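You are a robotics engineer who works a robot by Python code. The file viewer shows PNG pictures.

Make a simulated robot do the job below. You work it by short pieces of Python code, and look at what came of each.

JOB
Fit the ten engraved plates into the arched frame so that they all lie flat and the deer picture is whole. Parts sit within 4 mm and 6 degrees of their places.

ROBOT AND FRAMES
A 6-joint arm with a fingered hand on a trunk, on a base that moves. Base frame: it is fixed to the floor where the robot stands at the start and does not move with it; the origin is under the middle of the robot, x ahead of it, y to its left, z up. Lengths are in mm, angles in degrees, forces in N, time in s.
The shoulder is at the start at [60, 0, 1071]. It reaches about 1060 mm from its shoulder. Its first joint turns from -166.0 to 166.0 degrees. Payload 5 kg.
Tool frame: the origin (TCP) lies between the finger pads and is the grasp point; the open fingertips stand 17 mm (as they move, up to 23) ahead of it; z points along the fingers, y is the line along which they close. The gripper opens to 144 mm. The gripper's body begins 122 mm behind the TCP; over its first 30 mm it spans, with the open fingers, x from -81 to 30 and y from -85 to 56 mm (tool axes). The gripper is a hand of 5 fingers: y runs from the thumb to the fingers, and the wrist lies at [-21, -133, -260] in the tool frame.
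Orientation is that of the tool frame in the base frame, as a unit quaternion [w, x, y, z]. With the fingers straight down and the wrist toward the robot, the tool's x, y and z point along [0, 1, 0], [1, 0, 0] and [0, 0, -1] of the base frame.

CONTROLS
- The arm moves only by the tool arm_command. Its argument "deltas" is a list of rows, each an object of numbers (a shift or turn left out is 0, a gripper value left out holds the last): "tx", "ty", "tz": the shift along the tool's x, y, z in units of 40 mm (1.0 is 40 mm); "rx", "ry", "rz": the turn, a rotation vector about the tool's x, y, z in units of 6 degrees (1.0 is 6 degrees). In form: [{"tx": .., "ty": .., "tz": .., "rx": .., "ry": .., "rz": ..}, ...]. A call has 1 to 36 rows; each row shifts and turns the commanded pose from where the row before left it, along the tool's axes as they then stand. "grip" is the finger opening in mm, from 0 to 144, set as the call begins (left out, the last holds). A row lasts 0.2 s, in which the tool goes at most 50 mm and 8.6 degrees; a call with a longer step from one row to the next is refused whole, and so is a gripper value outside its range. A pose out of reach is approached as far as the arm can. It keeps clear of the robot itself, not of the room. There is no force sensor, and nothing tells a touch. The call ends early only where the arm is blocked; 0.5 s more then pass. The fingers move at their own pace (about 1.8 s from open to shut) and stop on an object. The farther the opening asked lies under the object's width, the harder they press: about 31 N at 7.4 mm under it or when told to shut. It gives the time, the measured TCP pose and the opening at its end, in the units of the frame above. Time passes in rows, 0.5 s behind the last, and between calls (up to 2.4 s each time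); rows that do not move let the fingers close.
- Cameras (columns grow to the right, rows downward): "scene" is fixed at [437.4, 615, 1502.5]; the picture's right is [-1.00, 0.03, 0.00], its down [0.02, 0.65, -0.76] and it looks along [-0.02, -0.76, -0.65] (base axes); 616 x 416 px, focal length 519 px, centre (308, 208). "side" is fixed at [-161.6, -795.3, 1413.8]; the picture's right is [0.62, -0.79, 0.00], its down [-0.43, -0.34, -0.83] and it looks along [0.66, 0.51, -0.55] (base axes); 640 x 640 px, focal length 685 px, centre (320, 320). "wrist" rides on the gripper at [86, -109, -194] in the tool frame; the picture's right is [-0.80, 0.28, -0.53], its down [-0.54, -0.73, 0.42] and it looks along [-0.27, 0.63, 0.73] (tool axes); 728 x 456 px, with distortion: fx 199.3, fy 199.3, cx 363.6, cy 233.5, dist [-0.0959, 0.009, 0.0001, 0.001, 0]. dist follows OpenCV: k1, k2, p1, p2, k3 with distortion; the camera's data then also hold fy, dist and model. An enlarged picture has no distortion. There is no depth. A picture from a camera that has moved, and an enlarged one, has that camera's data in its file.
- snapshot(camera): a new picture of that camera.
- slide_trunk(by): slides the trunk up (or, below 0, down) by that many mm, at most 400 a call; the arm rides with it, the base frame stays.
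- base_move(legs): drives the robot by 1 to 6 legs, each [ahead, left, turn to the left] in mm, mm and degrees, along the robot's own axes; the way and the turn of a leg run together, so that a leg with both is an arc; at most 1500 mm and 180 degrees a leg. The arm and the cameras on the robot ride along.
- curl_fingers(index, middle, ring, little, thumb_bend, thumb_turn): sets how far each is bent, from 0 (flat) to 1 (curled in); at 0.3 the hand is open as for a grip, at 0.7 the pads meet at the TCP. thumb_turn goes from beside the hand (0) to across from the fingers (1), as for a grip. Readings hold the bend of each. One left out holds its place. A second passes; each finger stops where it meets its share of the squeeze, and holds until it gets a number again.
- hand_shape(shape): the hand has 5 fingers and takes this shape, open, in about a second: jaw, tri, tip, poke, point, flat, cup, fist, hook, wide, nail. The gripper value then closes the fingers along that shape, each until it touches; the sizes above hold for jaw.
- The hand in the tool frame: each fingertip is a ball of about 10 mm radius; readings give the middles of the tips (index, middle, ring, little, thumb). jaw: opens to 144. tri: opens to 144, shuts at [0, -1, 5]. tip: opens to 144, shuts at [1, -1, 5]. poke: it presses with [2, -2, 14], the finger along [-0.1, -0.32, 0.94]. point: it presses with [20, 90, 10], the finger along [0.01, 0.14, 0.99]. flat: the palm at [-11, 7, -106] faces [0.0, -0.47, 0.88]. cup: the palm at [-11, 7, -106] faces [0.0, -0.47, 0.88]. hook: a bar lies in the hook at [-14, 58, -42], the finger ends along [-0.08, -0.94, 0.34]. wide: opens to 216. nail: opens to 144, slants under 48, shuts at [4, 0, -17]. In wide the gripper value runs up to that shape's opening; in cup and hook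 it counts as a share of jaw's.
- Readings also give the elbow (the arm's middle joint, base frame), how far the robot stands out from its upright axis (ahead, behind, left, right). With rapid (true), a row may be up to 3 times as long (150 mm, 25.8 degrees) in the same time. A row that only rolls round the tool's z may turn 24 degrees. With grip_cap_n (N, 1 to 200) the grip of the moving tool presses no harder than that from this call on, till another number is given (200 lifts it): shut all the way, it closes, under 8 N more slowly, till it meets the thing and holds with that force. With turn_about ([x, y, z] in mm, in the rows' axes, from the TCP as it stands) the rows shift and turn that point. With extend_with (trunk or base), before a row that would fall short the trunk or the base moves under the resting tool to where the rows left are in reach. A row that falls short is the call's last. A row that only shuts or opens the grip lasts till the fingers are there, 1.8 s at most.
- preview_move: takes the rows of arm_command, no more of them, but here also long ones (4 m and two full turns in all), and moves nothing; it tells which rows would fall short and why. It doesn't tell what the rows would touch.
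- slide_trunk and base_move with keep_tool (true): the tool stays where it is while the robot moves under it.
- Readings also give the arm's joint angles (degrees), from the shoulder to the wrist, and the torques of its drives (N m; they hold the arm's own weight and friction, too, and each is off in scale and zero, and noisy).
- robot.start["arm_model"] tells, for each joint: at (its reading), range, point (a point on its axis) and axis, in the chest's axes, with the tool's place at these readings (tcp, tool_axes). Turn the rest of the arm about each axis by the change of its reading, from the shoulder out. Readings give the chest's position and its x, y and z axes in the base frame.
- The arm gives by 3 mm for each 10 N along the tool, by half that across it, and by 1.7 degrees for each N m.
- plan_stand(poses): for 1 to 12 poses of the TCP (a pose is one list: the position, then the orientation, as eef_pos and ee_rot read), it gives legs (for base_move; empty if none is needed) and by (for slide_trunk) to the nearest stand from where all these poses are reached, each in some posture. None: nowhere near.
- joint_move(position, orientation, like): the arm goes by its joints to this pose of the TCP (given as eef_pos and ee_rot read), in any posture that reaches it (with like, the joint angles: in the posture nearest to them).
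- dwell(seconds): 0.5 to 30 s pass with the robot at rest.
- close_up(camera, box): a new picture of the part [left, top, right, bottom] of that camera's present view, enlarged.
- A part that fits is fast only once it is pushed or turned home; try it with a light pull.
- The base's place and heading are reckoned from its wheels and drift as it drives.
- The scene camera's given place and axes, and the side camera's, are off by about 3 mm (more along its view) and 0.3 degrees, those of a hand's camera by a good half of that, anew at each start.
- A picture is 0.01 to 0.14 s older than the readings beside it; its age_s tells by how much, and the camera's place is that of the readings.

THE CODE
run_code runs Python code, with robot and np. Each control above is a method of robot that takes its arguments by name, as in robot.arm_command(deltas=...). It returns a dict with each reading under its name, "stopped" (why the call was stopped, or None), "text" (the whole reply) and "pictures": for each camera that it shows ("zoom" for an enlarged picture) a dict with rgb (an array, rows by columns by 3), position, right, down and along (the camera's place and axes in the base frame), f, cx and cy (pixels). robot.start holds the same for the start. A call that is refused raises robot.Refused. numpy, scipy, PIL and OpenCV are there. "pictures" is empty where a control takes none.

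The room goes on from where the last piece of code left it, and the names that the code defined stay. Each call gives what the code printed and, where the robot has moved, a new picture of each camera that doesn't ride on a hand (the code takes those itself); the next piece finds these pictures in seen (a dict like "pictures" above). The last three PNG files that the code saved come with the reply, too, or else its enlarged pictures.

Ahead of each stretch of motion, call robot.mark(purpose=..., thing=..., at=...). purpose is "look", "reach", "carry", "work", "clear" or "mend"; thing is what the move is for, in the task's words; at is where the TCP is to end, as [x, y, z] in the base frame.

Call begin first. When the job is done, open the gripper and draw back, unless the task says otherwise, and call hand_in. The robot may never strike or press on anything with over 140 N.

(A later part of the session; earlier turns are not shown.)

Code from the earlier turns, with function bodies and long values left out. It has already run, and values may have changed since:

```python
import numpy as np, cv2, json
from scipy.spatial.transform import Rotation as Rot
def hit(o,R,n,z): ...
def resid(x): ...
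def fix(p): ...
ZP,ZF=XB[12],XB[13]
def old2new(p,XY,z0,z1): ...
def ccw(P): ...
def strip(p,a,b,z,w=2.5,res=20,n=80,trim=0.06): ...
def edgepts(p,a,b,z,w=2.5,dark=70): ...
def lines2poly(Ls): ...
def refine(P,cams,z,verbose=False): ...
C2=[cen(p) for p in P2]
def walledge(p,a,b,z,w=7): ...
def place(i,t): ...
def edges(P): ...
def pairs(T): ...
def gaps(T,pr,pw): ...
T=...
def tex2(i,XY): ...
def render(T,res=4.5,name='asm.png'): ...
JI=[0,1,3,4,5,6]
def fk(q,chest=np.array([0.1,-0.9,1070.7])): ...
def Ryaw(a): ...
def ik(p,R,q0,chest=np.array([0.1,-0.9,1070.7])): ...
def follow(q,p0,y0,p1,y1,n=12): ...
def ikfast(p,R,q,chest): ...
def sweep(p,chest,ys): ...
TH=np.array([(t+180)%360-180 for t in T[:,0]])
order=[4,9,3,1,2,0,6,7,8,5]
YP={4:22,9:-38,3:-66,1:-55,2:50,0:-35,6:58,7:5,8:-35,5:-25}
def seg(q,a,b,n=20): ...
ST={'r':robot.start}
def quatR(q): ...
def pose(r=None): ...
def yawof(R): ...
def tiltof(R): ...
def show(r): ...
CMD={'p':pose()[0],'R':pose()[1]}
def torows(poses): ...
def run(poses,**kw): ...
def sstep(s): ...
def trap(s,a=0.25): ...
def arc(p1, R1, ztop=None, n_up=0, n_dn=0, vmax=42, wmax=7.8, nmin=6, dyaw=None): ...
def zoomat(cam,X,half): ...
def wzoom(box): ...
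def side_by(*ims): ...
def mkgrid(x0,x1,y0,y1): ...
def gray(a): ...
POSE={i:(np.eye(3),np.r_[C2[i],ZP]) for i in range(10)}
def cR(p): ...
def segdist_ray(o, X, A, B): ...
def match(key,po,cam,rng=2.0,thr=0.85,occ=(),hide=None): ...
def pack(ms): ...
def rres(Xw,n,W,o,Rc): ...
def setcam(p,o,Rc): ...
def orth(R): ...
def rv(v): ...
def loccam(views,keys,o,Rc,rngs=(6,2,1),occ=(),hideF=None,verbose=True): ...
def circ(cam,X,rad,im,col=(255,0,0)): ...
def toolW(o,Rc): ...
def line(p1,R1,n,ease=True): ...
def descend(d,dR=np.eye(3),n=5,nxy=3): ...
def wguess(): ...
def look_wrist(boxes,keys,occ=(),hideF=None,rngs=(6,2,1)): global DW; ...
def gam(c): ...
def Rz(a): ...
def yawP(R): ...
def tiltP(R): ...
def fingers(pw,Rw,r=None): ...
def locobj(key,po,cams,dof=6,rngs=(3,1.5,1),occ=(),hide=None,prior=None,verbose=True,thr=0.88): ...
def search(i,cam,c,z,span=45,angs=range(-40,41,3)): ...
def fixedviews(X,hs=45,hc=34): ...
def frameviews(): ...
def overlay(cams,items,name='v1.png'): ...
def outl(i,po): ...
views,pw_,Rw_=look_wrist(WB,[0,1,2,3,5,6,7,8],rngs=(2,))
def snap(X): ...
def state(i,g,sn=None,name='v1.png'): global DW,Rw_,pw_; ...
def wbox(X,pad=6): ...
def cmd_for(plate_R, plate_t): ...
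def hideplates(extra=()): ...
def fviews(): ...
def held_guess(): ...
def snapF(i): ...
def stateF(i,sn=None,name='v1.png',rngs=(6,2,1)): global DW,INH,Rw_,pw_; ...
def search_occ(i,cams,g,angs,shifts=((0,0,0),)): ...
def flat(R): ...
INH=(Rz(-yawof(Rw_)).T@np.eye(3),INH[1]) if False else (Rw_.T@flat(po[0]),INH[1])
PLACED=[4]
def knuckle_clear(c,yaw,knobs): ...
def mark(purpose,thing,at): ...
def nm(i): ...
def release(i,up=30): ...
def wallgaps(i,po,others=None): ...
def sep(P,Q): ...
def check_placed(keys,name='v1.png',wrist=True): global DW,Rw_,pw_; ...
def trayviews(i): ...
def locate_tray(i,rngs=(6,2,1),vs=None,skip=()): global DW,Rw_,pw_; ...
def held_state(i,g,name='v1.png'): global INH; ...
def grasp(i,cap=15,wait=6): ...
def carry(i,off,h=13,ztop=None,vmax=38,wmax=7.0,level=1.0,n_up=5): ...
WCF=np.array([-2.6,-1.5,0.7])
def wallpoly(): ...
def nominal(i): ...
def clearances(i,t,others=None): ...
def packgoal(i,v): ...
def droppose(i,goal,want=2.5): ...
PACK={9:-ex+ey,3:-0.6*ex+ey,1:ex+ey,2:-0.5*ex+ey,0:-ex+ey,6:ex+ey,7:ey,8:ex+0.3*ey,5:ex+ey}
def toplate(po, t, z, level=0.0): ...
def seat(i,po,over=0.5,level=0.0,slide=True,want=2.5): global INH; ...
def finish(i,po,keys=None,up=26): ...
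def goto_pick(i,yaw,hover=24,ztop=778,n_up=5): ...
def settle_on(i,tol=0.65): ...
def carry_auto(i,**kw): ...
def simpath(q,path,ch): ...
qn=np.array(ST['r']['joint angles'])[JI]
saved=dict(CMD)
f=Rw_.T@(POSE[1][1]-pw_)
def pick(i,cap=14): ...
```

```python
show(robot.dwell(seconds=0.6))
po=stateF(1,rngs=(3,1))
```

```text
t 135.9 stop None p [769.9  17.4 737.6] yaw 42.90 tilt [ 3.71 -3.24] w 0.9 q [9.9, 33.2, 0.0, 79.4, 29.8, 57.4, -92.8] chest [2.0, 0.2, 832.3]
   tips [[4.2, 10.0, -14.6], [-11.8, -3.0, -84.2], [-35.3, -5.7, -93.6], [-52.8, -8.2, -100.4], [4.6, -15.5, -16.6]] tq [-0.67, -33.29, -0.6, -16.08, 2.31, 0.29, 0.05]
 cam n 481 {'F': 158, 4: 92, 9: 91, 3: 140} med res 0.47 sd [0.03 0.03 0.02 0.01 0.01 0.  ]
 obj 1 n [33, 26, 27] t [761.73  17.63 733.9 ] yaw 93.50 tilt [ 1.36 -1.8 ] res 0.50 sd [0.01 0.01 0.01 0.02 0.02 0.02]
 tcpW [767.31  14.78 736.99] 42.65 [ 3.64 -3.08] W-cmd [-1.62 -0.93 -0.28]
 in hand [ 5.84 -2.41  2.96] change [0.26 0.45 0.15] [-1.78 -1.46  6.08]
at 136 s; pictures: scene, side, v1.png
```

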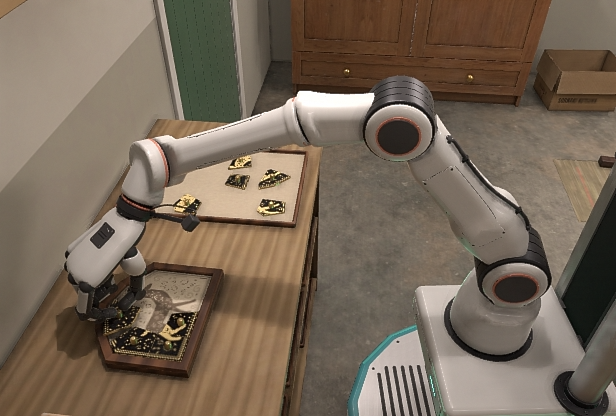

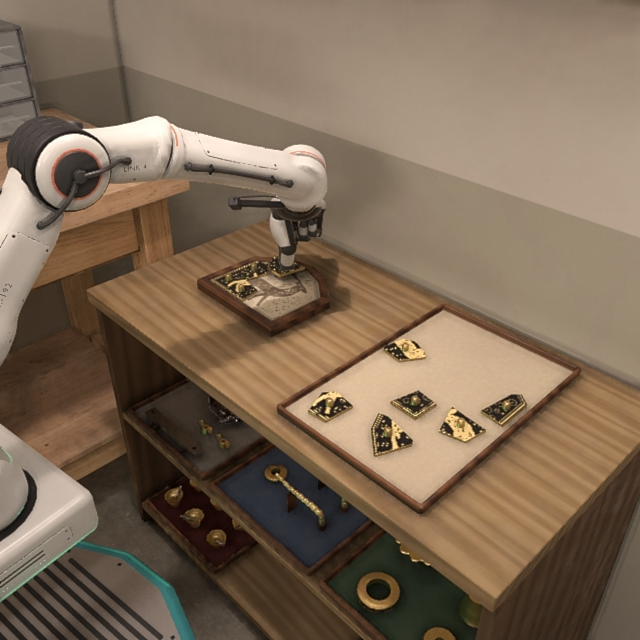

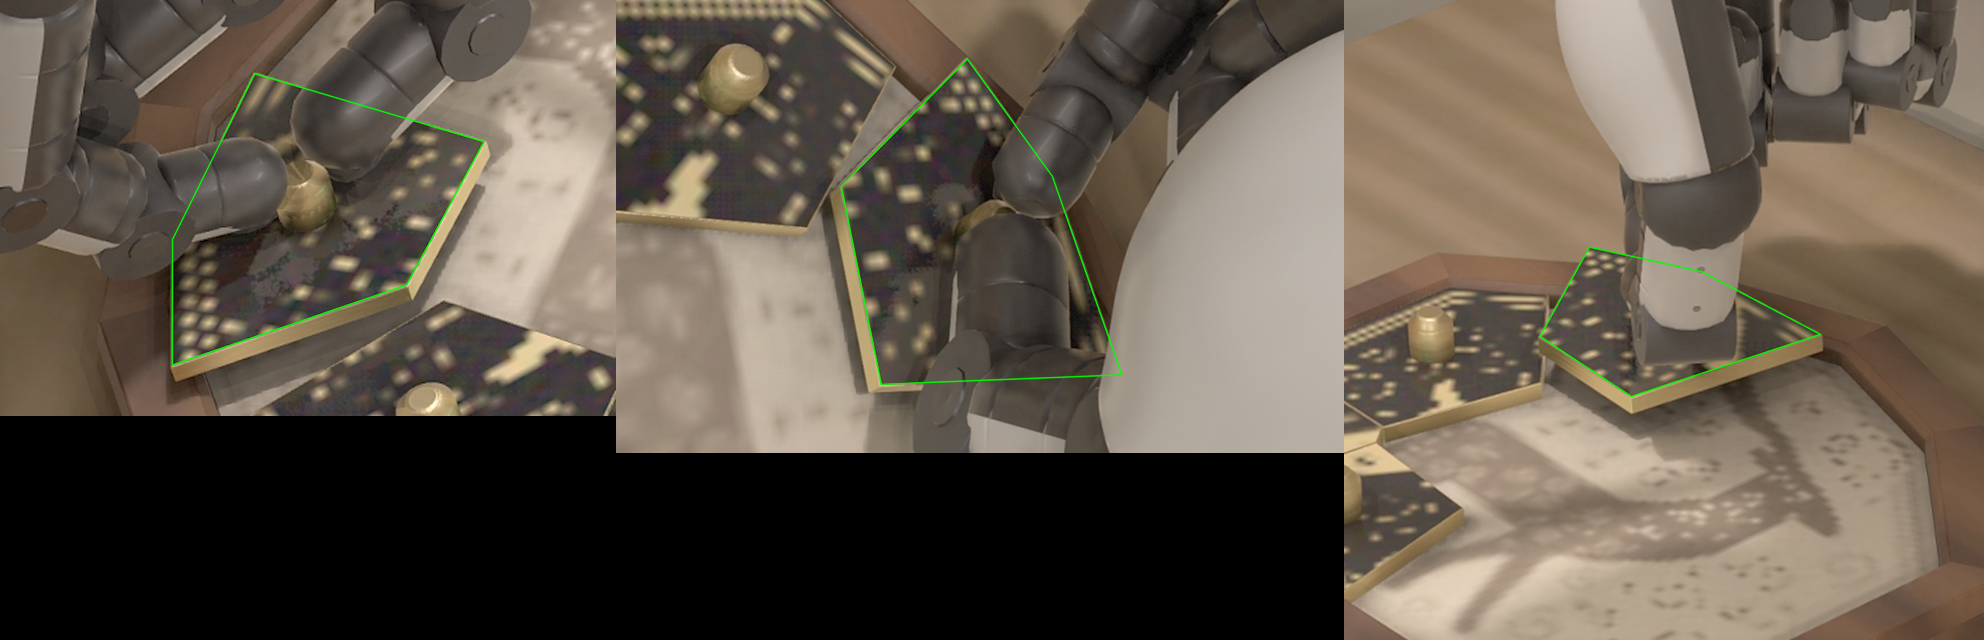

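```python
def setdown(i,po,want=4.0,level=0.0,press=0.2):
    goal=packgoal(i,PACK[i]);drop,cl=droppose(i,goal,want);print(' drop off',drop-goal,'clear %.2f'%cl)
    pd,Rd=toplate(po,drop,ZF+5-press,level);dy=abs((yawof(Rd)-yawof(CMD['R'])+180)%360-180)
    nxy=max(2,int(np.ceil(dy/4.5)));n=nxy+3;p0,R0=CMD['p'],CMD['R'];w=Rot.from_matrix(Rd@R0.T).as_rotvec();path=[]
    for k in range(1,n+1):
        s=float(sstep(k/nxy));sz=float(sstep((k-nxy+2)/5))
        path.append((p0+(pd-p0)*[s,s,sz],Rot.from_rotvec(w*s).as_matrix()@R0))
    mark('carry',nm(i),pd);run(path)
    q=stateF(i,rngs=(3,1))
    if q is not None: print(' off drop',q[1][:2]-drop[1:],'%.2f'%((yawP(q[0])-drop[0]+180)%360-180),'z',outl(i,q)[:,2]-5-ZF,wallgaps(i,q))
    return q,goal
def slidehome(i,po,goal,over=0.5,n=3):
    u=goal[1:]-po[1][:2];u/=max(np.linalg.norm(u),1e-6)
    pg,Rg=toplate(po,goal+np.r_[0,over*u],po[1][2])
    mark('carry',nm(i),pg);run(line(pg,Rg,n))
    q=stateF(i,rngs=(3,1))
    if q is not None: print(' off goal',q[1][:2]-goal[1:],'%.2f'%((yawP(q[0])-goal[0]+180)%360-180),'z',outl(i,q)[:,2]-5-ZF,wallgaps(i,q))
    return q
po,goal=setdown(1,po)
```

```text
drop off [ 0.   -2.81 -6.84] clear 4.00
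t 137.7 stop None p [767.7  14.  725.8] yaw 57.07 tilt [ 4.14 -2.18] w 1.3 q [11.3, 39.8, 0.0, 70.3, 25.3, 71.9, -107.9] chest [2.1, 0.1, 832.3]
   tips [[5.5, 10.8, -15.2], [-11.8, -3.0, -84.2], [-35.3, -5.7, -93.6], [-52.8, -8.2, -100.4], [3.5, -14.9, -18.5]] tq [-0.66, -34.31, -0.5, -14.54, 2.59, 0.72, 0.01]
   cmd [767.86  13.2  726.03] 57.12 err [-0.16  0.8  -0.23] [-0.02  0.   -0.05]
 cam n 483 {'F': 177, 4: 90, 9: 84, 3: 132} med res 0.54 sd [0.03 0.03 0.02 0.01 0.01 0.  ]
 obj 1 n [31, 25, 33] t [760.18  13.19 723.11] yaw 112.99 tilt [ 0.27 -0.22] res 0.67 sd [0.01 0.01 0.01 0.03 0.03 0.02]
 tcpW [766.12  12.26 726.02] 56.95 [ 4.01 -2.29] W-cmd [-1.74 -0.95 -0.01]
 in hand [ 5.47 -2.68  2.73] change [-0.37 -0.27 -0.23] [ 1.82  0.82 -5.17]
 off drop [ 0.04 -0.47] 5.25 z [0.18 0.01 0.24 0.41 0.47] {'w2': array([2.48]), 'w3': array([1.36]), 3: np.float64(2.4)}
at 138 s; pictures: scene, side, v1.png
```

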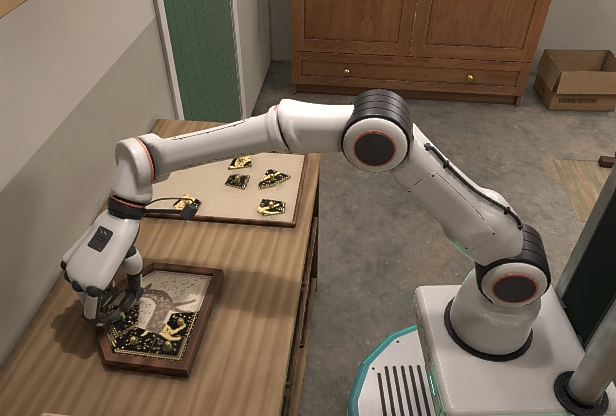

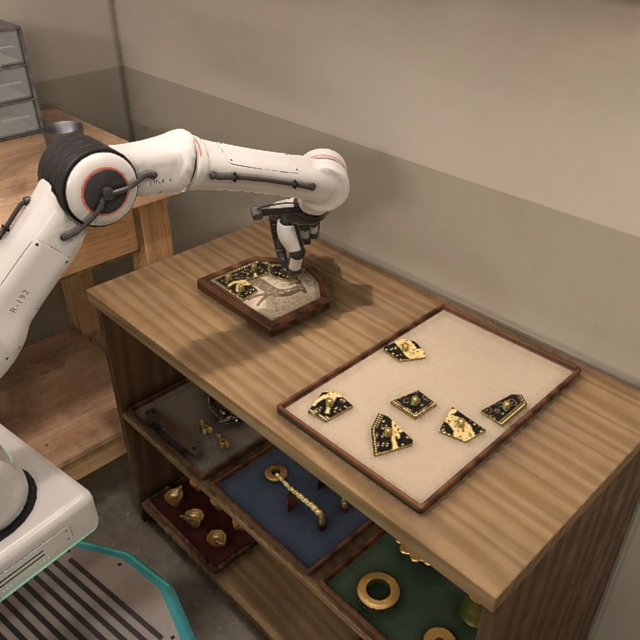

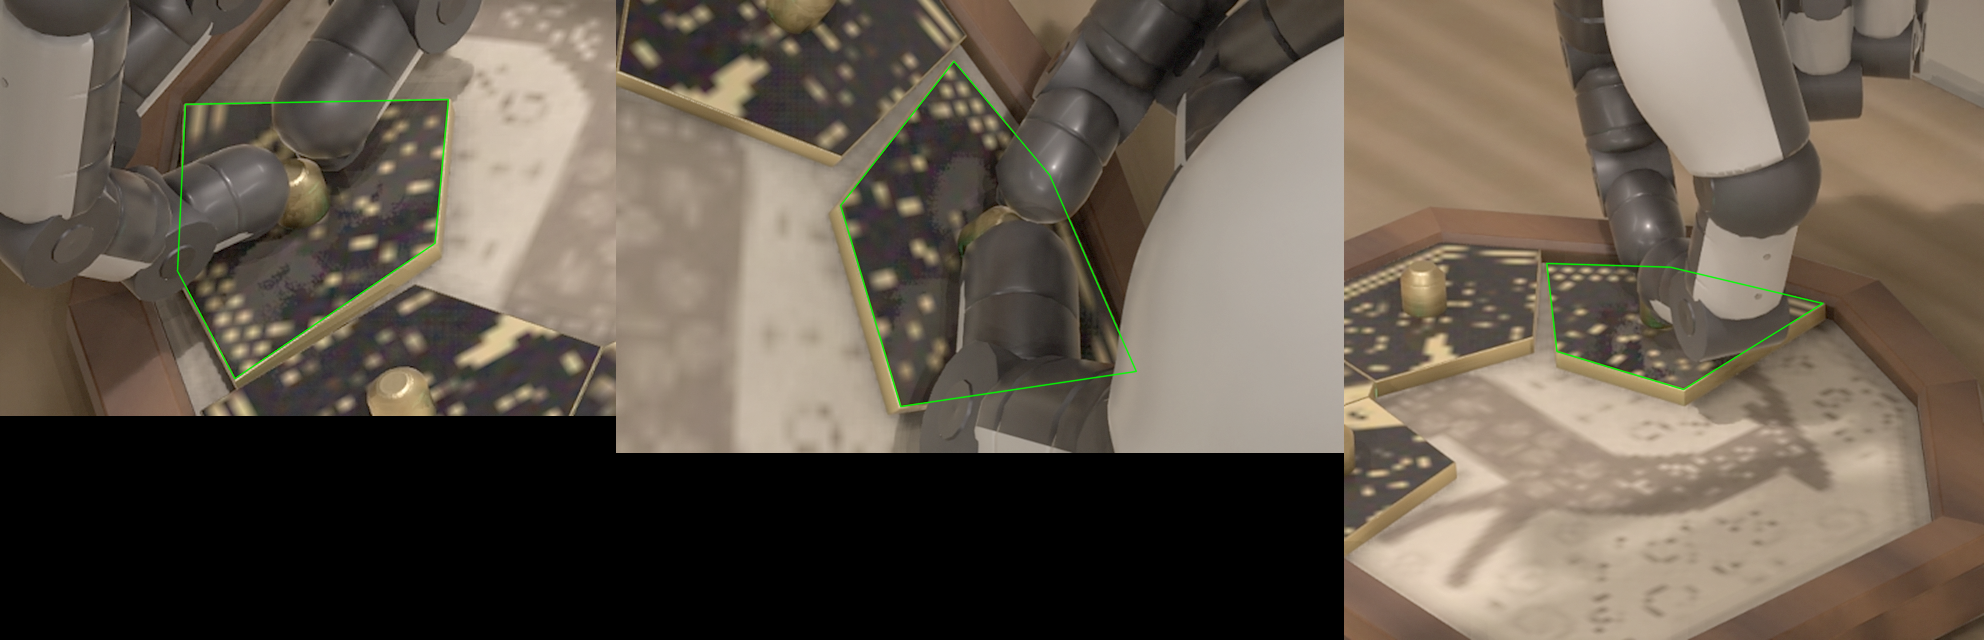

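```python
def slidehome(i,po,goal,over=0.5,n=4,press=0.5):
    u=goal[1:]-po[1][:2];u/=max(np.linalg.norm(u),1e-6)
    pg,Rg=toplate(po,goal+np.r_[0,over*u],ZF+5-press)
    mark('carry',nm(i),pg);run(descend(pg-CMD['p'],Rg@CMD['R'].T,n=2,nxy=n)[:0]+[(np.r_[p[:2],pg[2]],R) for p,R in line(pg,Rg,n)])
    q=stateF(i,rngs=(3,1))
    if q is not None: print(' off goal',q[1][:2]-goal[1:],'%.2f'%((yawP(q[0])-goal[0]+180)%360-180),'z',outl(i,q)[:,2]-5-ZF,wallgaps(i,q))
    return q
po=slidehome(1,po,goal,over=0.6)
```

```text
t 138.7 stop None p [771.9  21.5 725.1] yaw 51.67 tilt [ 3.81 -2.66] w 0.9 q [10.2, 37.4, 0.0, 74.3, 27.7, 65.3, -102.0] chest [2.1, -0.0, 832.3]
   tips [[5.4, 10.2, -15.2], [-11.8, -3.0, -84.2], [-35.3, -5.7, -93.6], [-52.8, -8.2, -100.4], [3.3, -15.8, -17.1]] tq [-2.98, -33.15, -0.56, -14.16, 2.98, 1.24, 0.13]
   cmd [770.74  20.53 725.28] 51.86 err [ 1.16  0.97 -0.18] [-0.12 -0.1  -0.21]
 cam n 474 {'F': 168, 4: 88, 9: 82, 3: 136} med res 0.69 sd [0.03 0.04 0.02 0.01 0.01 0.  ]
 obj 1 n [33, 27, 36] t [762.16  20.7  722.91] yaw 107.87 tilt [-0.03 -0.1 ] res 1.02 sd [0.01 0.01 0.01 0.02 0.02 0.02]
 tcpW [768.11  19.5  725.72] 51.57 [ 3.72 -2.53] W-cmd [-2.62 -1.04  0.43]
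 in hand [ 5.39 -2.97  2.61] change [-0.08 -0.29 -0.12] [ 0.19 -0.11 -0.26]
 off goal [-0.79  0.2 ] 0.13 z [-0.01  0.02  0.13  0.09  0.04] {'w3': array([1.51, 1.72]), 'w4': array([1.07, 1.14]), 3: np.float64(0.71)}
at 139 s; pictures: scene, side, v1.png
```

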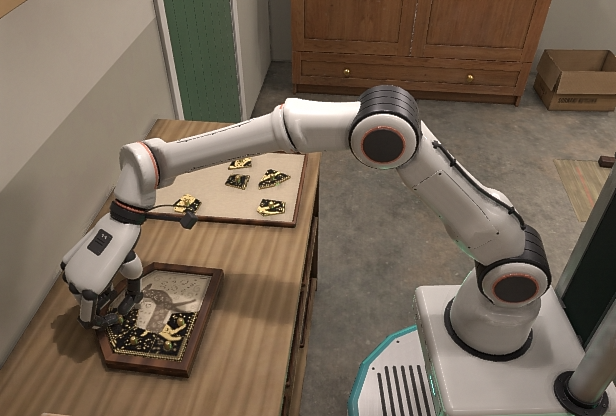

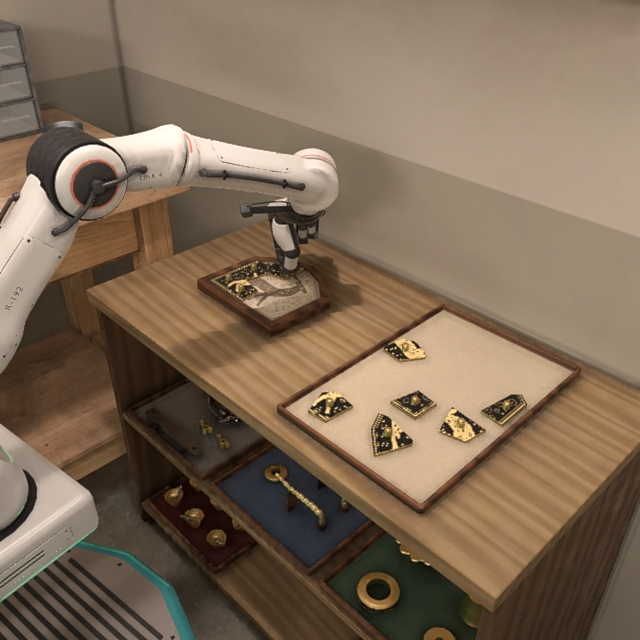

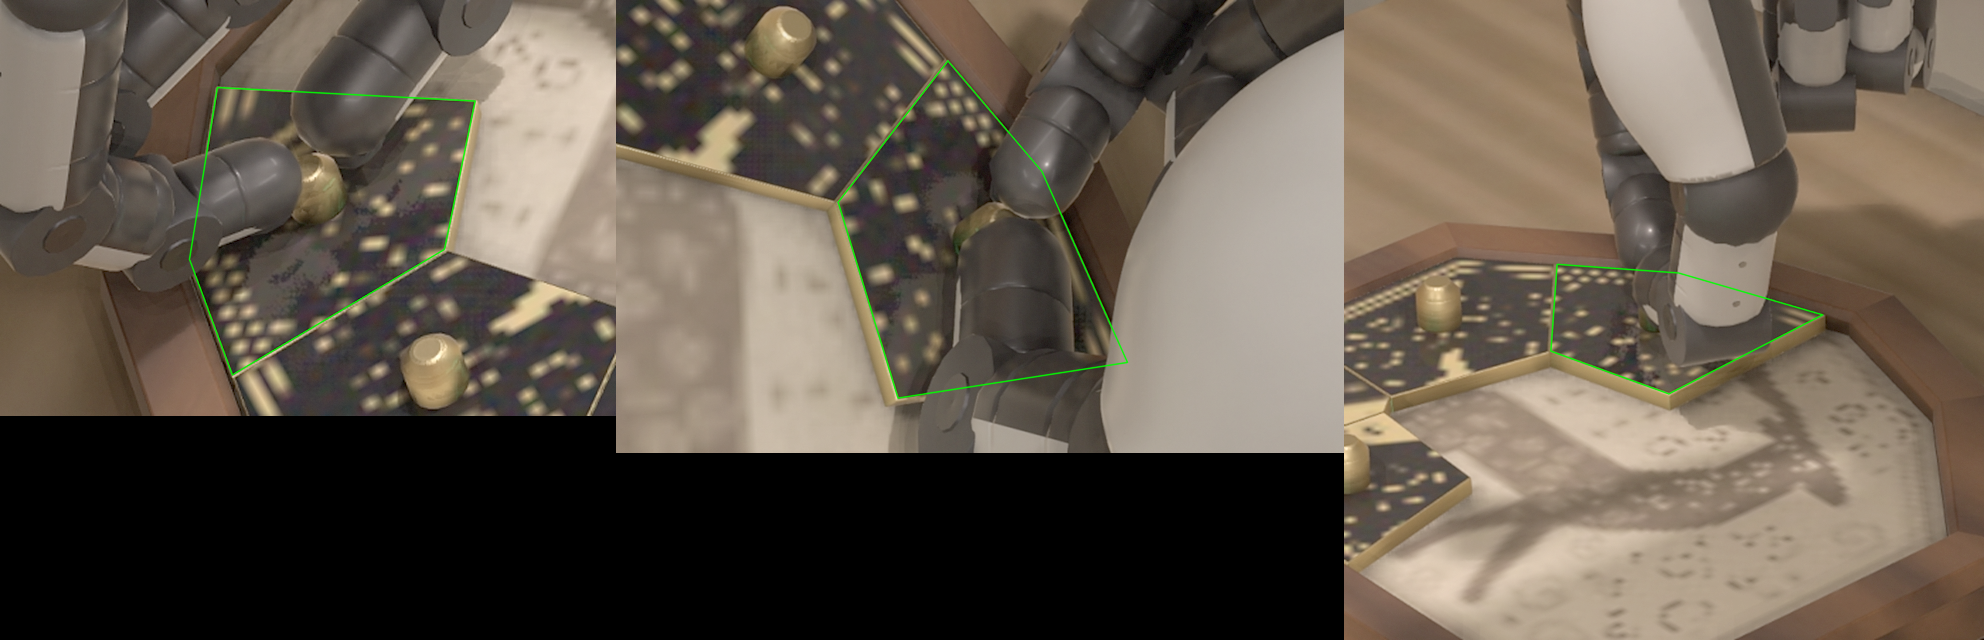

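```python
def nudge(i,d,dyaw=0):
    p=CMD['p']+np.array(d,float);mark('carry',nm(i),p);run(line(p,Rz(dyaw)@CMD['R'],2))
    q=stateF(i,rngs=(3,1))
    if q is not None: print(' off nominal',q[1][:2]-nominal(i)[1:],'%.2f'%((yawP(q[0])-nominal(i)[0]+180)%360-180),'z',outl(i,q)[:,2]-5-ZF,wallgaps(i,q))
    return q
po=nudge(1,[1.3,-0.2,0])
finish(1,po)
```

```text
t 139.2 stop None p [772.5  21.4 725.1] yaw 51.78 tilt [ 3.81 -2.66] w 1.2 q [10.2, 37.6, 0.0, 74.0, 27.6, 65.4, -102.0] chest [1.9, 0.1, 832.4]
   tips [[5.4, 10.2, -15.2], [-11.8, -3.0, -84.2], [-35.3, -5.7, -93.6], [-52.8, -8.2, -100.4], [3.3, -15.8, -17.1]] tq [-1.58, -31.74, -0.27, -15.54, 2.78, 0.3, -0.09]
   cmd [772.04  20.33 725.28] 51.86 err [ 0.46  1.07 -0.18] [-0.12 -0.1  -0.1 ]
 cam n 477 {'F': 171, 4: 87, 9: 83, 3: 136} med res 0.70 sd [0.03 0.04 0.02 0.01 0.01 0.  ]
 obj 1 n [33, 27, 36] t [762.73  21.09 722.92] yaw 107.91 tilt [-0.04 -0.12] res 1.03 sd [0.01 0.01 0.01 0.02 0.02 0.02]
 tcpW [768.82  19.9  725.64] 51.59 [ 3.74 -2.55] W-cmd [-3.21 -0.44  0.36]
 in hand [ 5.5  -3.06  2.52] change [ 0.11 -0.09 -0.09] [ 0.02 -0.01 -0.02]
 off nominal [-0.13  1.9 ] 0.22 z [-0.01  0.02  0.14  0.1   0.05] {'w3': array([0.87, 1.11]), 'w4': array([0.38, 0.48]), 3: np.float64(0.75)}
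t 141.5 stop None p [772.3  21.4 751.5] yaw 51.78 tilt [ 3.81 -2.66] w 22.0 q [10.2, 36.4, 0.0, 72.1, 25.4, 68.0, -100.4] chest [2.1, 0.1, 832.3]
   tips [[4.9, 21.5, -16.0], [-13.1, -6.9, -66.6], [-34.9, -10.1, -79.5], [-51.8, -12.2, -87.9], [3.2, -21.5, -18.2]] tq [-1.2, -33.79, -0.84, -15.48, 2.36, 0.49, 0.05]
   cmd [772.04  20.33 751.28] 51.86 err [0.26 1.07 0.22] [-0.12 -0.1  -0.1 ]
 obj F n [125, 112] t [ -0.    -0.01 717.86] yaw 0.00 tilt [-0.  0.] res 0.67 sd [0.01 0.01 0.01]
 obj 4 n [57, 61] t [664.24  79.14 722.88] yaw -119.51 tilt [0.02 0.01] res 0.41 sd [0.01 0.01 0.   0.01 0.01 0.01]
    off nominal [-0.42  0.87] 0.05 corner z [0.01 0.01 0.03 0.04 0.02]
 obj 9 n [42, 48] t [649.49  29.95 722.87] yaw 56.32 tilt [-0.01  0.  ] res 0.59 sd [0.01 0.01 0.   0.02 0.02 0.02]
    off nominal [-0.47  1.14] 0.10 corner z [0.   0.02 0.01 0.  ]
 obj 3 n [63, 70] t [725.92  67.95 722.9 ] yaw 133.90 tilt [0. 0.] res 0.46 sd [0.   0.   0.   0.01 0.01 0.01]
    off nominal [-0.8   0.86] 0.18 corner z [0.04 0.03 0.03 0.04 0.04]
 obj 1 n [58, 64] t [762.79  21.1  722.9 ] yaw 107.95 tilt [ 0.02 -0.01] res 0.47 sd [0.01 0.   0.   0.01 0.01 0.01]
    off nominal [-0.08  1.9 ] 0.26 corner z [0.04 0.03 0.04 0.05 0.05]
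    gaps 4 {'w5': array([0.35, 0.37]), 'w6': array([0.56, 0.6 ]), 9: np.float64(1.0), 3: np.float64(0.87)}
    gaps 9 {'w6': array([0.5 , 0.53]), 4: np.float64(1.0)}
    gaps 3 {'w4': array([1.34, 1.4 ]), 'w5': array([0.32, 0.5 ]), 4: np.float64(0.87), 1: np.float64(0.87)}
    gaps 1 {'w3': array([0.8 , 1.06]), 'w4': array([0.33, 0.46]), 3: np.float64(0.87)}
at 142 s; pictures: scene, side, v1.png
```

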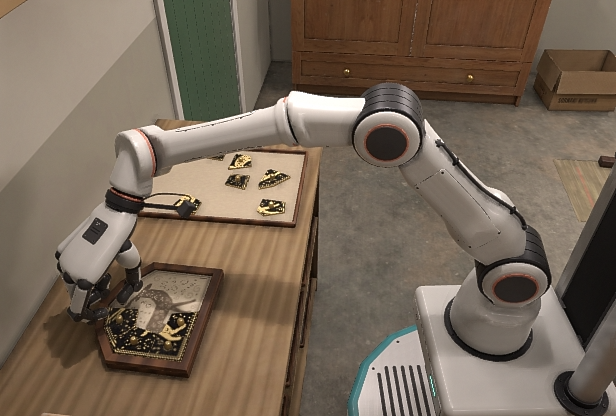

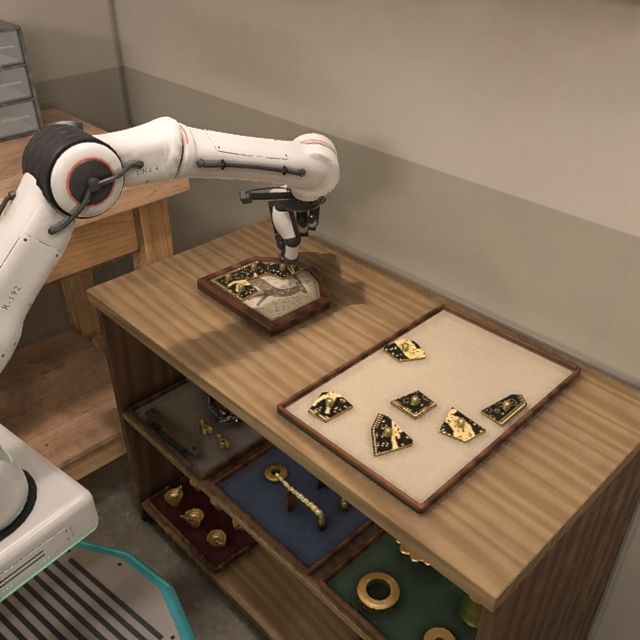

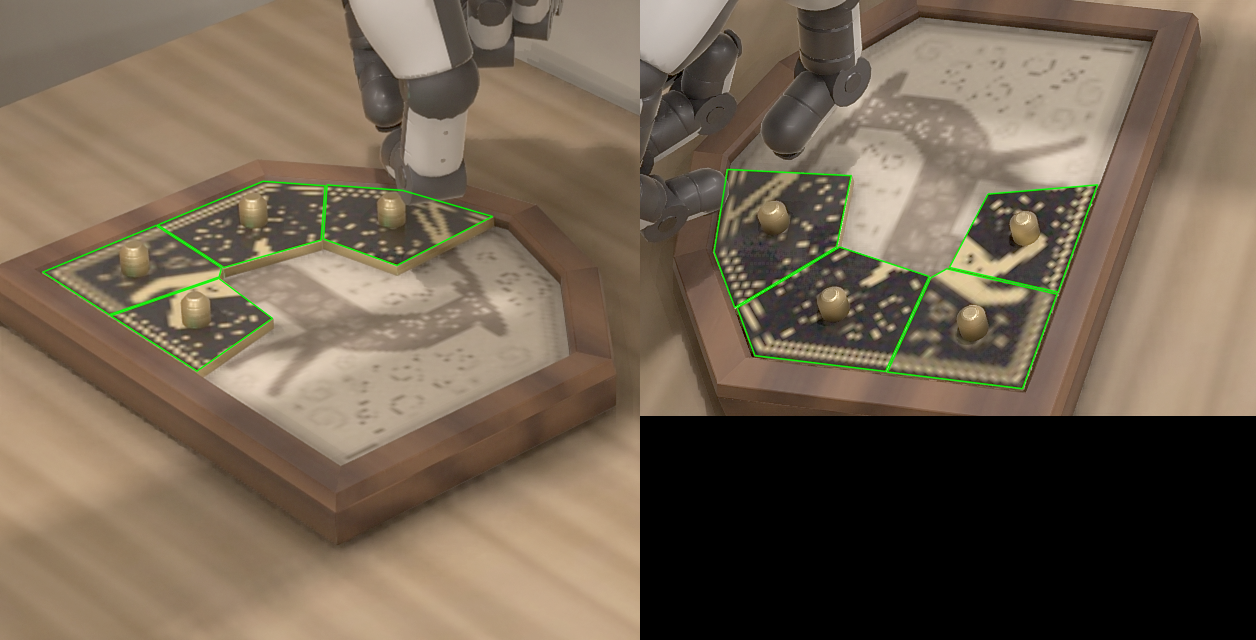

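```python
GP,GW=0.87,0.36;WC=np.array([-2.6,0.0,0.6])
def pick(i,cap=14):
    e=settle_on(i)
    run([(CMD['p'],CMD['R'])]*6,grip=0,grip_cap_n=cap)
    po=held_state(i,POSE[i])
    mark('carry',nm(i),np.r_[T[i,1:]+[2.6,1.5],724])
    p0=CMD['p'].copy();R0=CMD['R'].copy()
    r=run([(p0+[0,0,z],R0) for z in (1.2,2.8,5,9,14.5,20.5,25,27)])
    return held_state(i,(po[0],po[1]+[0,0,23]),'v2.png')
PIN=np.array([4.5,-1.8,-2.4])
ok=goto_pick(2,50,ztop=772)
if ok and np.linalg.norm((Rw_.T@(POSE[2][1]-pw_))[:2]-PIN[:2])<5: po=pick(2)
```

```text
19 every row is in reach
t 145.6 stop None p [ 698.3 -320.6  733.1] yaw 50.01 tilt [ 0.22 -0.08] w 22.0 q [37.6, 52.2, 0.0, 46.7, 7.9, 97.7, -123.4] chest [0.7, -0.4, 832.8]
   tips [[4.9, 21.5, -16.0], [-13.1, -6.9, -66.6], [-34.9, -10.1, -79.5], [-51.8, -12.2, -87.9], [3.2, -21.5, -18.2]] tq [0.03, -36.52, -0.49, -14.47, 2.59, 1.05, -0.07]
   cmd [ 698.14 -321.05  732.89] 50.00 err [0.16 0.45 0.21] [ 0.22 -0.08  0.01]
 obj 2 n [34, 47] t [ 690.91 -319.52  711.89] yaw -0.02 tilt [-0.  0.] res 0.55 sd [0.01 0.01 0.02]
  moved by [-0.03  0.02  0.  ]
 cam n 538 {0: 55, 2: 30, 5: 36, 'F': 192, 4: 57, 9: 43, 3: 64, 1: 61} med res 0.51 sd [0.01 0.01 0.01 0.   0.   0.  ]
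 tcpW [ 695.33 -320.74  732.83] 49.86 [ 0.02 -0.13] W-cmd [-2.81  0.31 -0.06]
  foot in tool [ 4.2  -1.96 20.93]
t 147.7 stop None p [ 698.1 -320.5  709.4] yaw 50.01 tilt [ 0.18 -0.19] w 22.0 q [37.6, 52.9, 0.0, 48.8, 9.4, 94.8, -123.9] chest [0.7, -0.4, 832.9]
   tips [[4.9, 21.5, -16.0], [-13.1, -6.9, -66.6], [-34.9, -10.1, -79.5], [-51.8, -12.2, -87.9], [3.2, -21.5, -18.2]] tq [-0.36, -36.97, -0.27, -14.71, 2.51, 1.07, 0.04]
   cmd [ 698.33 -321.36  709.57] 50.00 err [-0.23  0.86 -0.17] [ 0.18 -0.19  0.01]
 cam n 516 {0: 59, 2: 28, 5: 34, 'F': 174, 4: 55, 9: 43, 3: 64, 1: 59} med res 0.53 sd [0.01 0.01 0.01 0.   0.   0.  ]
 tcpW [ 695.47 -321.67  709.19] 49.86 [-0.05 -0.17] W-cmd [-2.86 -0.31 -0.38]
  foot in tool [ 4.86 -1.3  -2.72]
t 149.9 stop None p [ 697.4 -320.9  710.4] yaw 50.01 tilt [ 0.18 -0.19] w 5.3 q [37.6, 52.8, 0.0, 48.8, 9.4, 94.8, -123.9] chest [0.6, -0.3, 832.9]
   tips [[4.3, 11.1, -16.0], [-12.0, -3.6, -79.7], [-36.4, -7.0, -90.1], [-51.6, -8.3, -98.1], [2.9, -15.0, -17.8]] tq [-0.23, -34.52, -0.26, -13.91, 2.16, 0.96, -0.08]
   cmd [ 698.33 -321.36  709.57] 50.00 err [-0.93  0.46  0.83] [ 0.18 -0.19  0.01]
 cam n 490 {0: 58, 5: 34, 'F': 178, 4: 55, 9: 43, 3: 64, 1: 58} med res 0.48 sd [0.01 0.01 0.01 0.   0.   0.  ]
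 tcpW [ 695.27 -321.21  710.24] 49.86 [-0.04 -0.16] W-cmd [-3.06  0.16  0.67]
 obj 2 n [21, 22, 22] t [ 690.5  -319.97  711.71] yaw 0.10 tilt [0.07 0.29] res 0.96 sd [0.02 0.02 0.03 0.05 0.07 0.05]
  in hand [ 4.44 -2.13 -1.49] yaw rel -49.76
t 152.0 stop None p [ 697.7 -321.5  733.6] yaw 50.01 tilt [ 0.22 -0.08] w 2.5 q [37.6, 52.2, 0.0, 46.5, 7.8, 98.0, -123.4] chest [0.8, -0.4, 832.8]
   tips [[4.5, 11.0, -15.1], [-12.4, -3.8, -83.0], [-36.0, -6.4, -93.3], [-52.6, -8.9, -100.0], [3.3, -14.2, -18.4]] tq [-0.79, -38.63, -0.55, -15.07, 2.68, 1.22, 0.14]
   cmd [ 698.33 -321.36  736.57] 50.00 err [-0.63 -0.14 -2.97] [ 0.22 -0.08  0.01]
 cam n 503 {0: 53, 5: 34, 'F': 191, 4: 57, 9: 43, 3: 64, 1: 61} med res 0.46 sd [0.01 0.01 0.01 0.   0.   0.  ]
 tcpW [ 695.14 -321.38  734.39] 49.87 [-0.02 -0.15] W-cmd [-3.18 -0.02 -2.17]
 obj 2 n [22, 22, 22] t [ 689.62 -319.69  732.92] yaw 4.33 tilt [-2.94  1.72] res 0.87 sd [0.02 0.02 0.03 0.06 0.06 0.05]
  in hand [ 5.32 -2.27  1.46] yaw rel -45.54
at 152 s; pictures: scene, side, v1.png, v2.png
```

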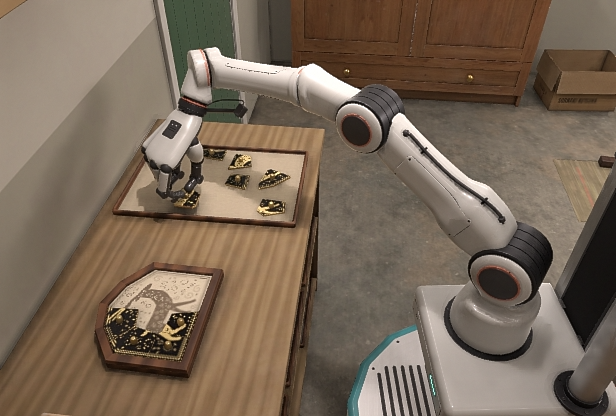

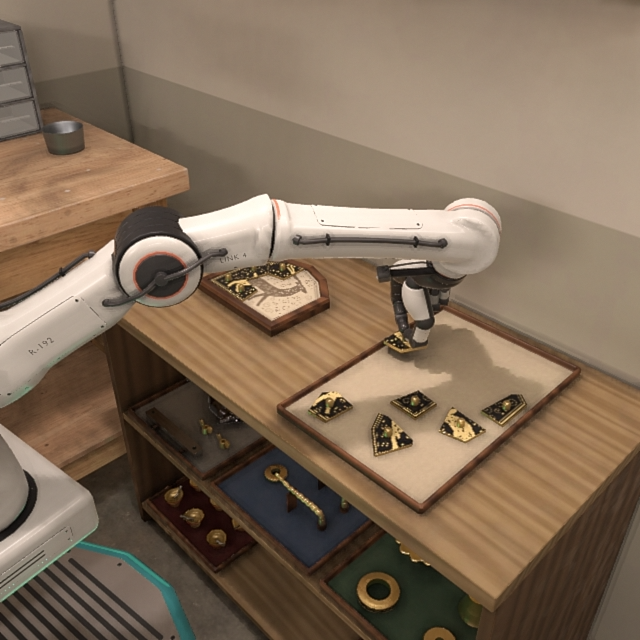

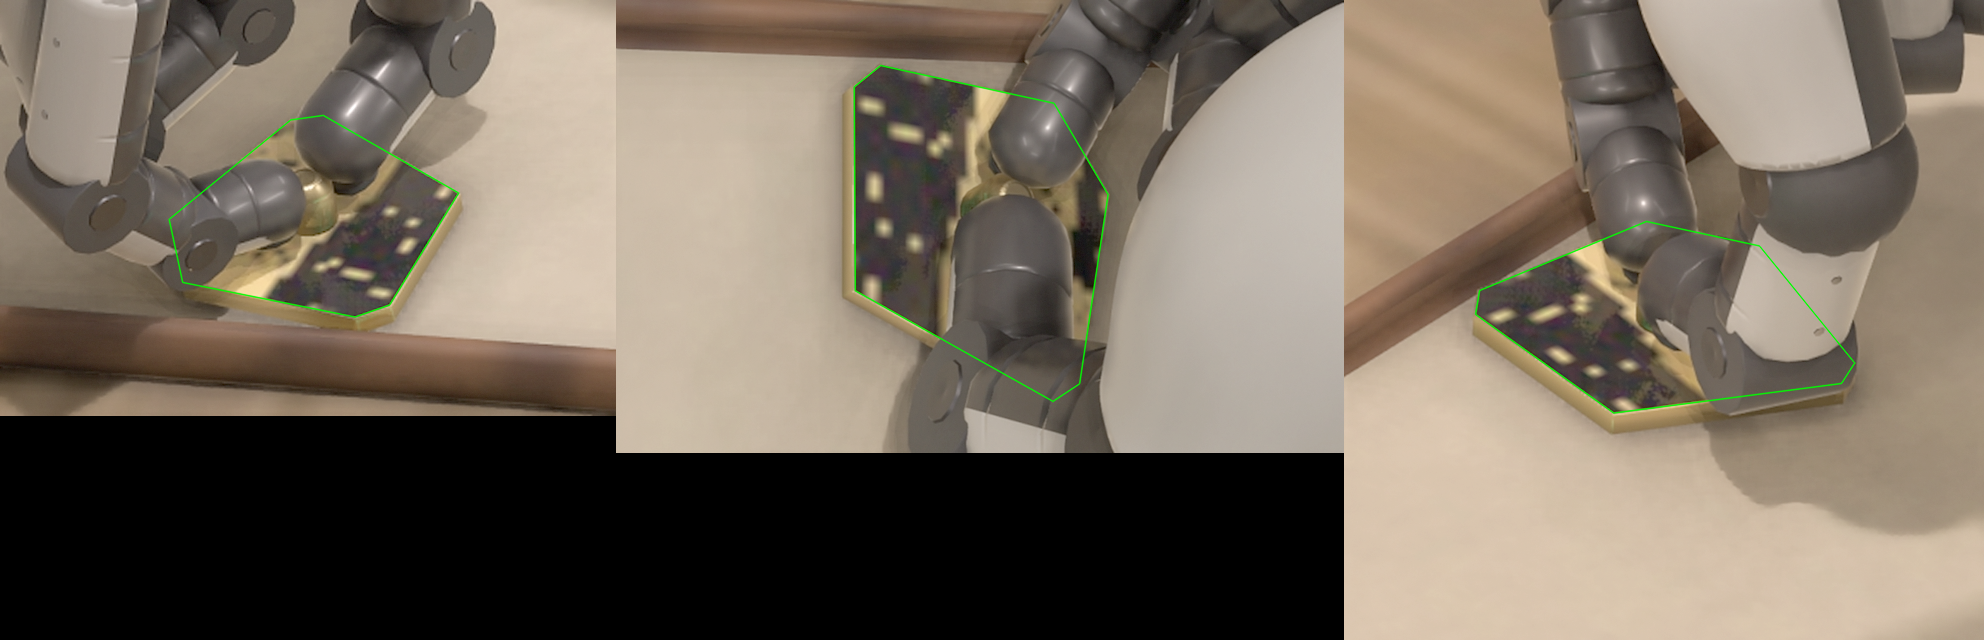

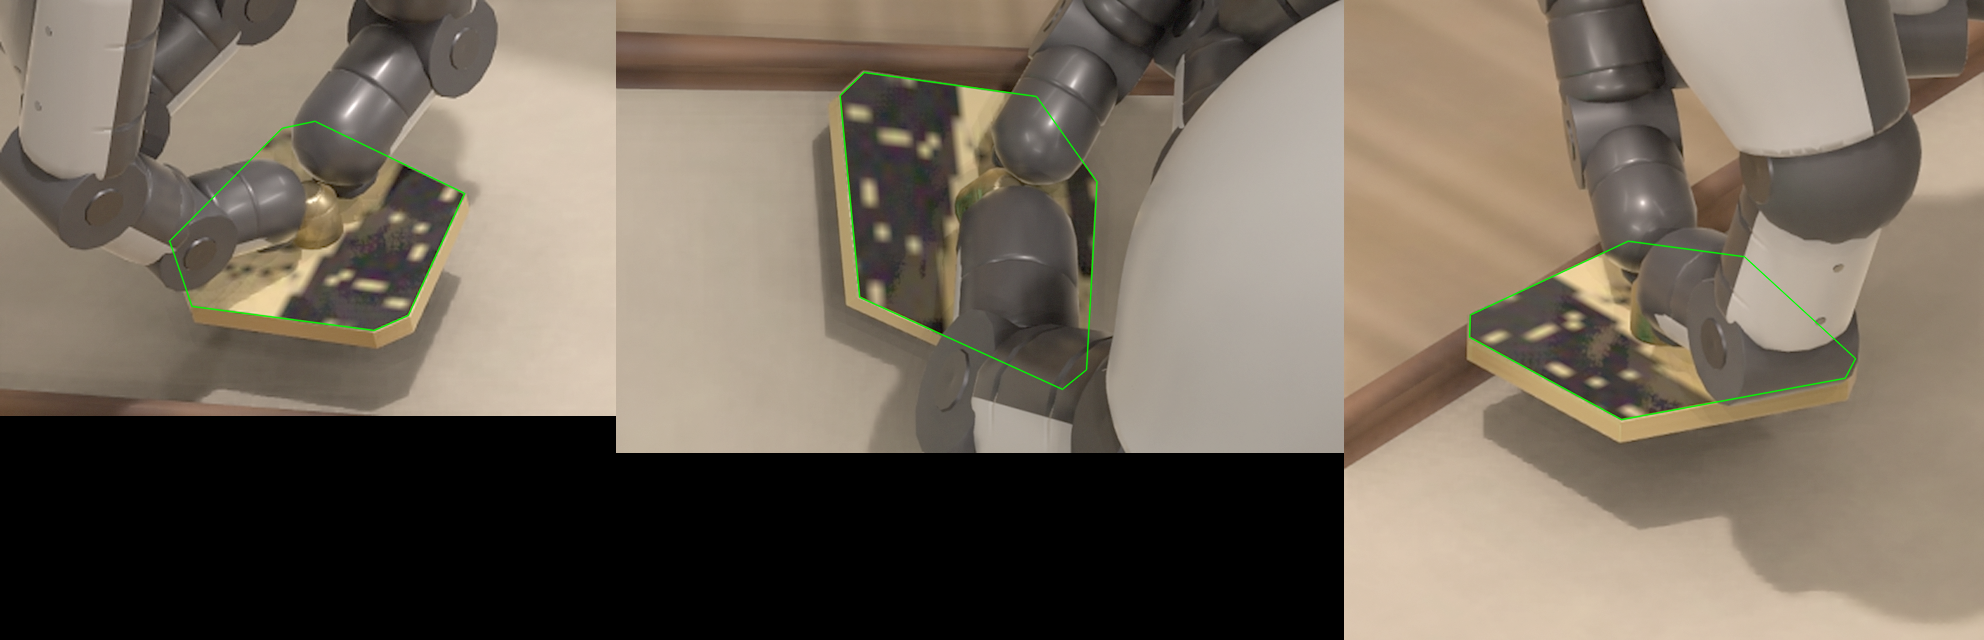

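```python
def freegap(i,t):
    P=place(i,t);g=min(((c-P)@m).min() for l,c,d,m in edges(wallpoly()))-GW
    for j in PLACED:
        if j!=i: g=min(g,sep(P,outl(j,POSE[j])[:,:2])-GP)
    return g
def droppose(i,goal,want=1.5,dyaw=5):
    f=lambda x:min(freegap(i,goal+np.r_[a,x]) for a in (-dyaw,0,dyaw))
    bestx,bs=None,-1e9
    for r_ in np.arange(2,32,1.5):
        for a in np.radians(np.arange(0,360,6)):
            x=r_*np.array([np.cos(a),np.sin(a)])
            if freegap(i,goal+np.r_[0,x])<0: continue
            s=f(x)
            if s>bs: bestx,bs=x,s
        if bs>=want: break
    return goal+np.r_[0,bestx],bs
def carry(i,off,h=12,ztop=None,vmax=38,wmax=7.0,level=1.0,n_up=5,n_dn=8):
    R=Rw_@INH[0];Rg=Rz(T[i,0]);Rk=Rz((T[i,0]-yawP(R)))@R
    Rg=Rot.from_rotvec(level*Rot.from_matrix(Rg@Rk.T).as_rotvec()).as_matrix()@Rk
    p1,R1=cmd_for(Rg,np.r_[T[i,1:]+off,ZF+5+h]);p1=p1+(pw_-CMD['p'])-WCF
    dyaw=(yawof(R1)-yawof(CMD['R'])+180)%360-180
    path=arc(p1,R1,ztop=ztop or p1[2]+26,n_up=n_up,n_dn=n_dn,vmax=vmax,wmax=wmax,dyaw=dyaw)
    assert len(path)<=36,len(path)
    pv=robot.preview_move(deltas=torows(path))['text'].split('\n')[0];print(len(path),p1,yawof(R1),tiltof(R1),pv)
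    assert 'every row is in reach' in pv
    mark('carry',nm(i),p1-[0,0,h]);run(path)
    return stateF(i)
WCF=np.array([-2.4,-1.6,0.4])
po=carry_auto(2,h=12,wmax=7.6,n_up=4,n_dn=7)
```

```text
goal off [ 0.02 -0.4   0.98] drop [  0.    -2.25 -21.38] 1.66
36 [697.72  -4.2  736.01] -116.18894273822434 [-3.27  0.97] every row is in reach
t 160.3 stop None p [697.2  -2.4 734.5] yaw -116.15 tilt [-3.43  0.92] w 2.4 q [-11.7, 47.1, 0.0, 56.3, -77.1, 127.1, 83.5] chest [2.3, 0.3, 832.1]
   tips [[4.5, 11.0, -15.1], [-12.4, -3.8, -83.0], [-36.0, -6.4, -93.3], [-52.6, -8.9, -100.0], [4.1, -13.9, -17.7]] tq [-0.36, -35.42, -0.47, -13.47, -2.25, -0.45, 0.0]
   cmd [697.72  -4.2  736.01] -116.19 err [-0.52  1.8  -1.51] [-0.16 -0.05  0.05]
 cam n 440 {'F': 105, 4: 80, 3: 126, 1: 129} med res 0.72 sd [0.03 0.03 0.03 0.01 0.01 0.  ]
 obj 2 n [15, 12, 30] t [700.3   -5.52 733.07] yaw -161.88 tilt [1.55 0.01] res 0.61 sd [0.01 0.01 0.01 0.03 0.04 0.03]
 tcpW [694.41  -5.41 735.02] -116.36 [-3.21  0.93] W-cmd [-3.31 -1.21 -0.99]
 in hand [ 5.31 -2.62  1.86] change [-0.01 -0.35  0.4 ] [ 1.24 -0.84  0.01]
[ 9.46  9.46  9.61 10.7  11.16 11.06  9.98] {9: np.float64(3.7)} from drop [-0.76  0.69] -0.10
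at 160 s; pictures: scene, side, v1.png
```

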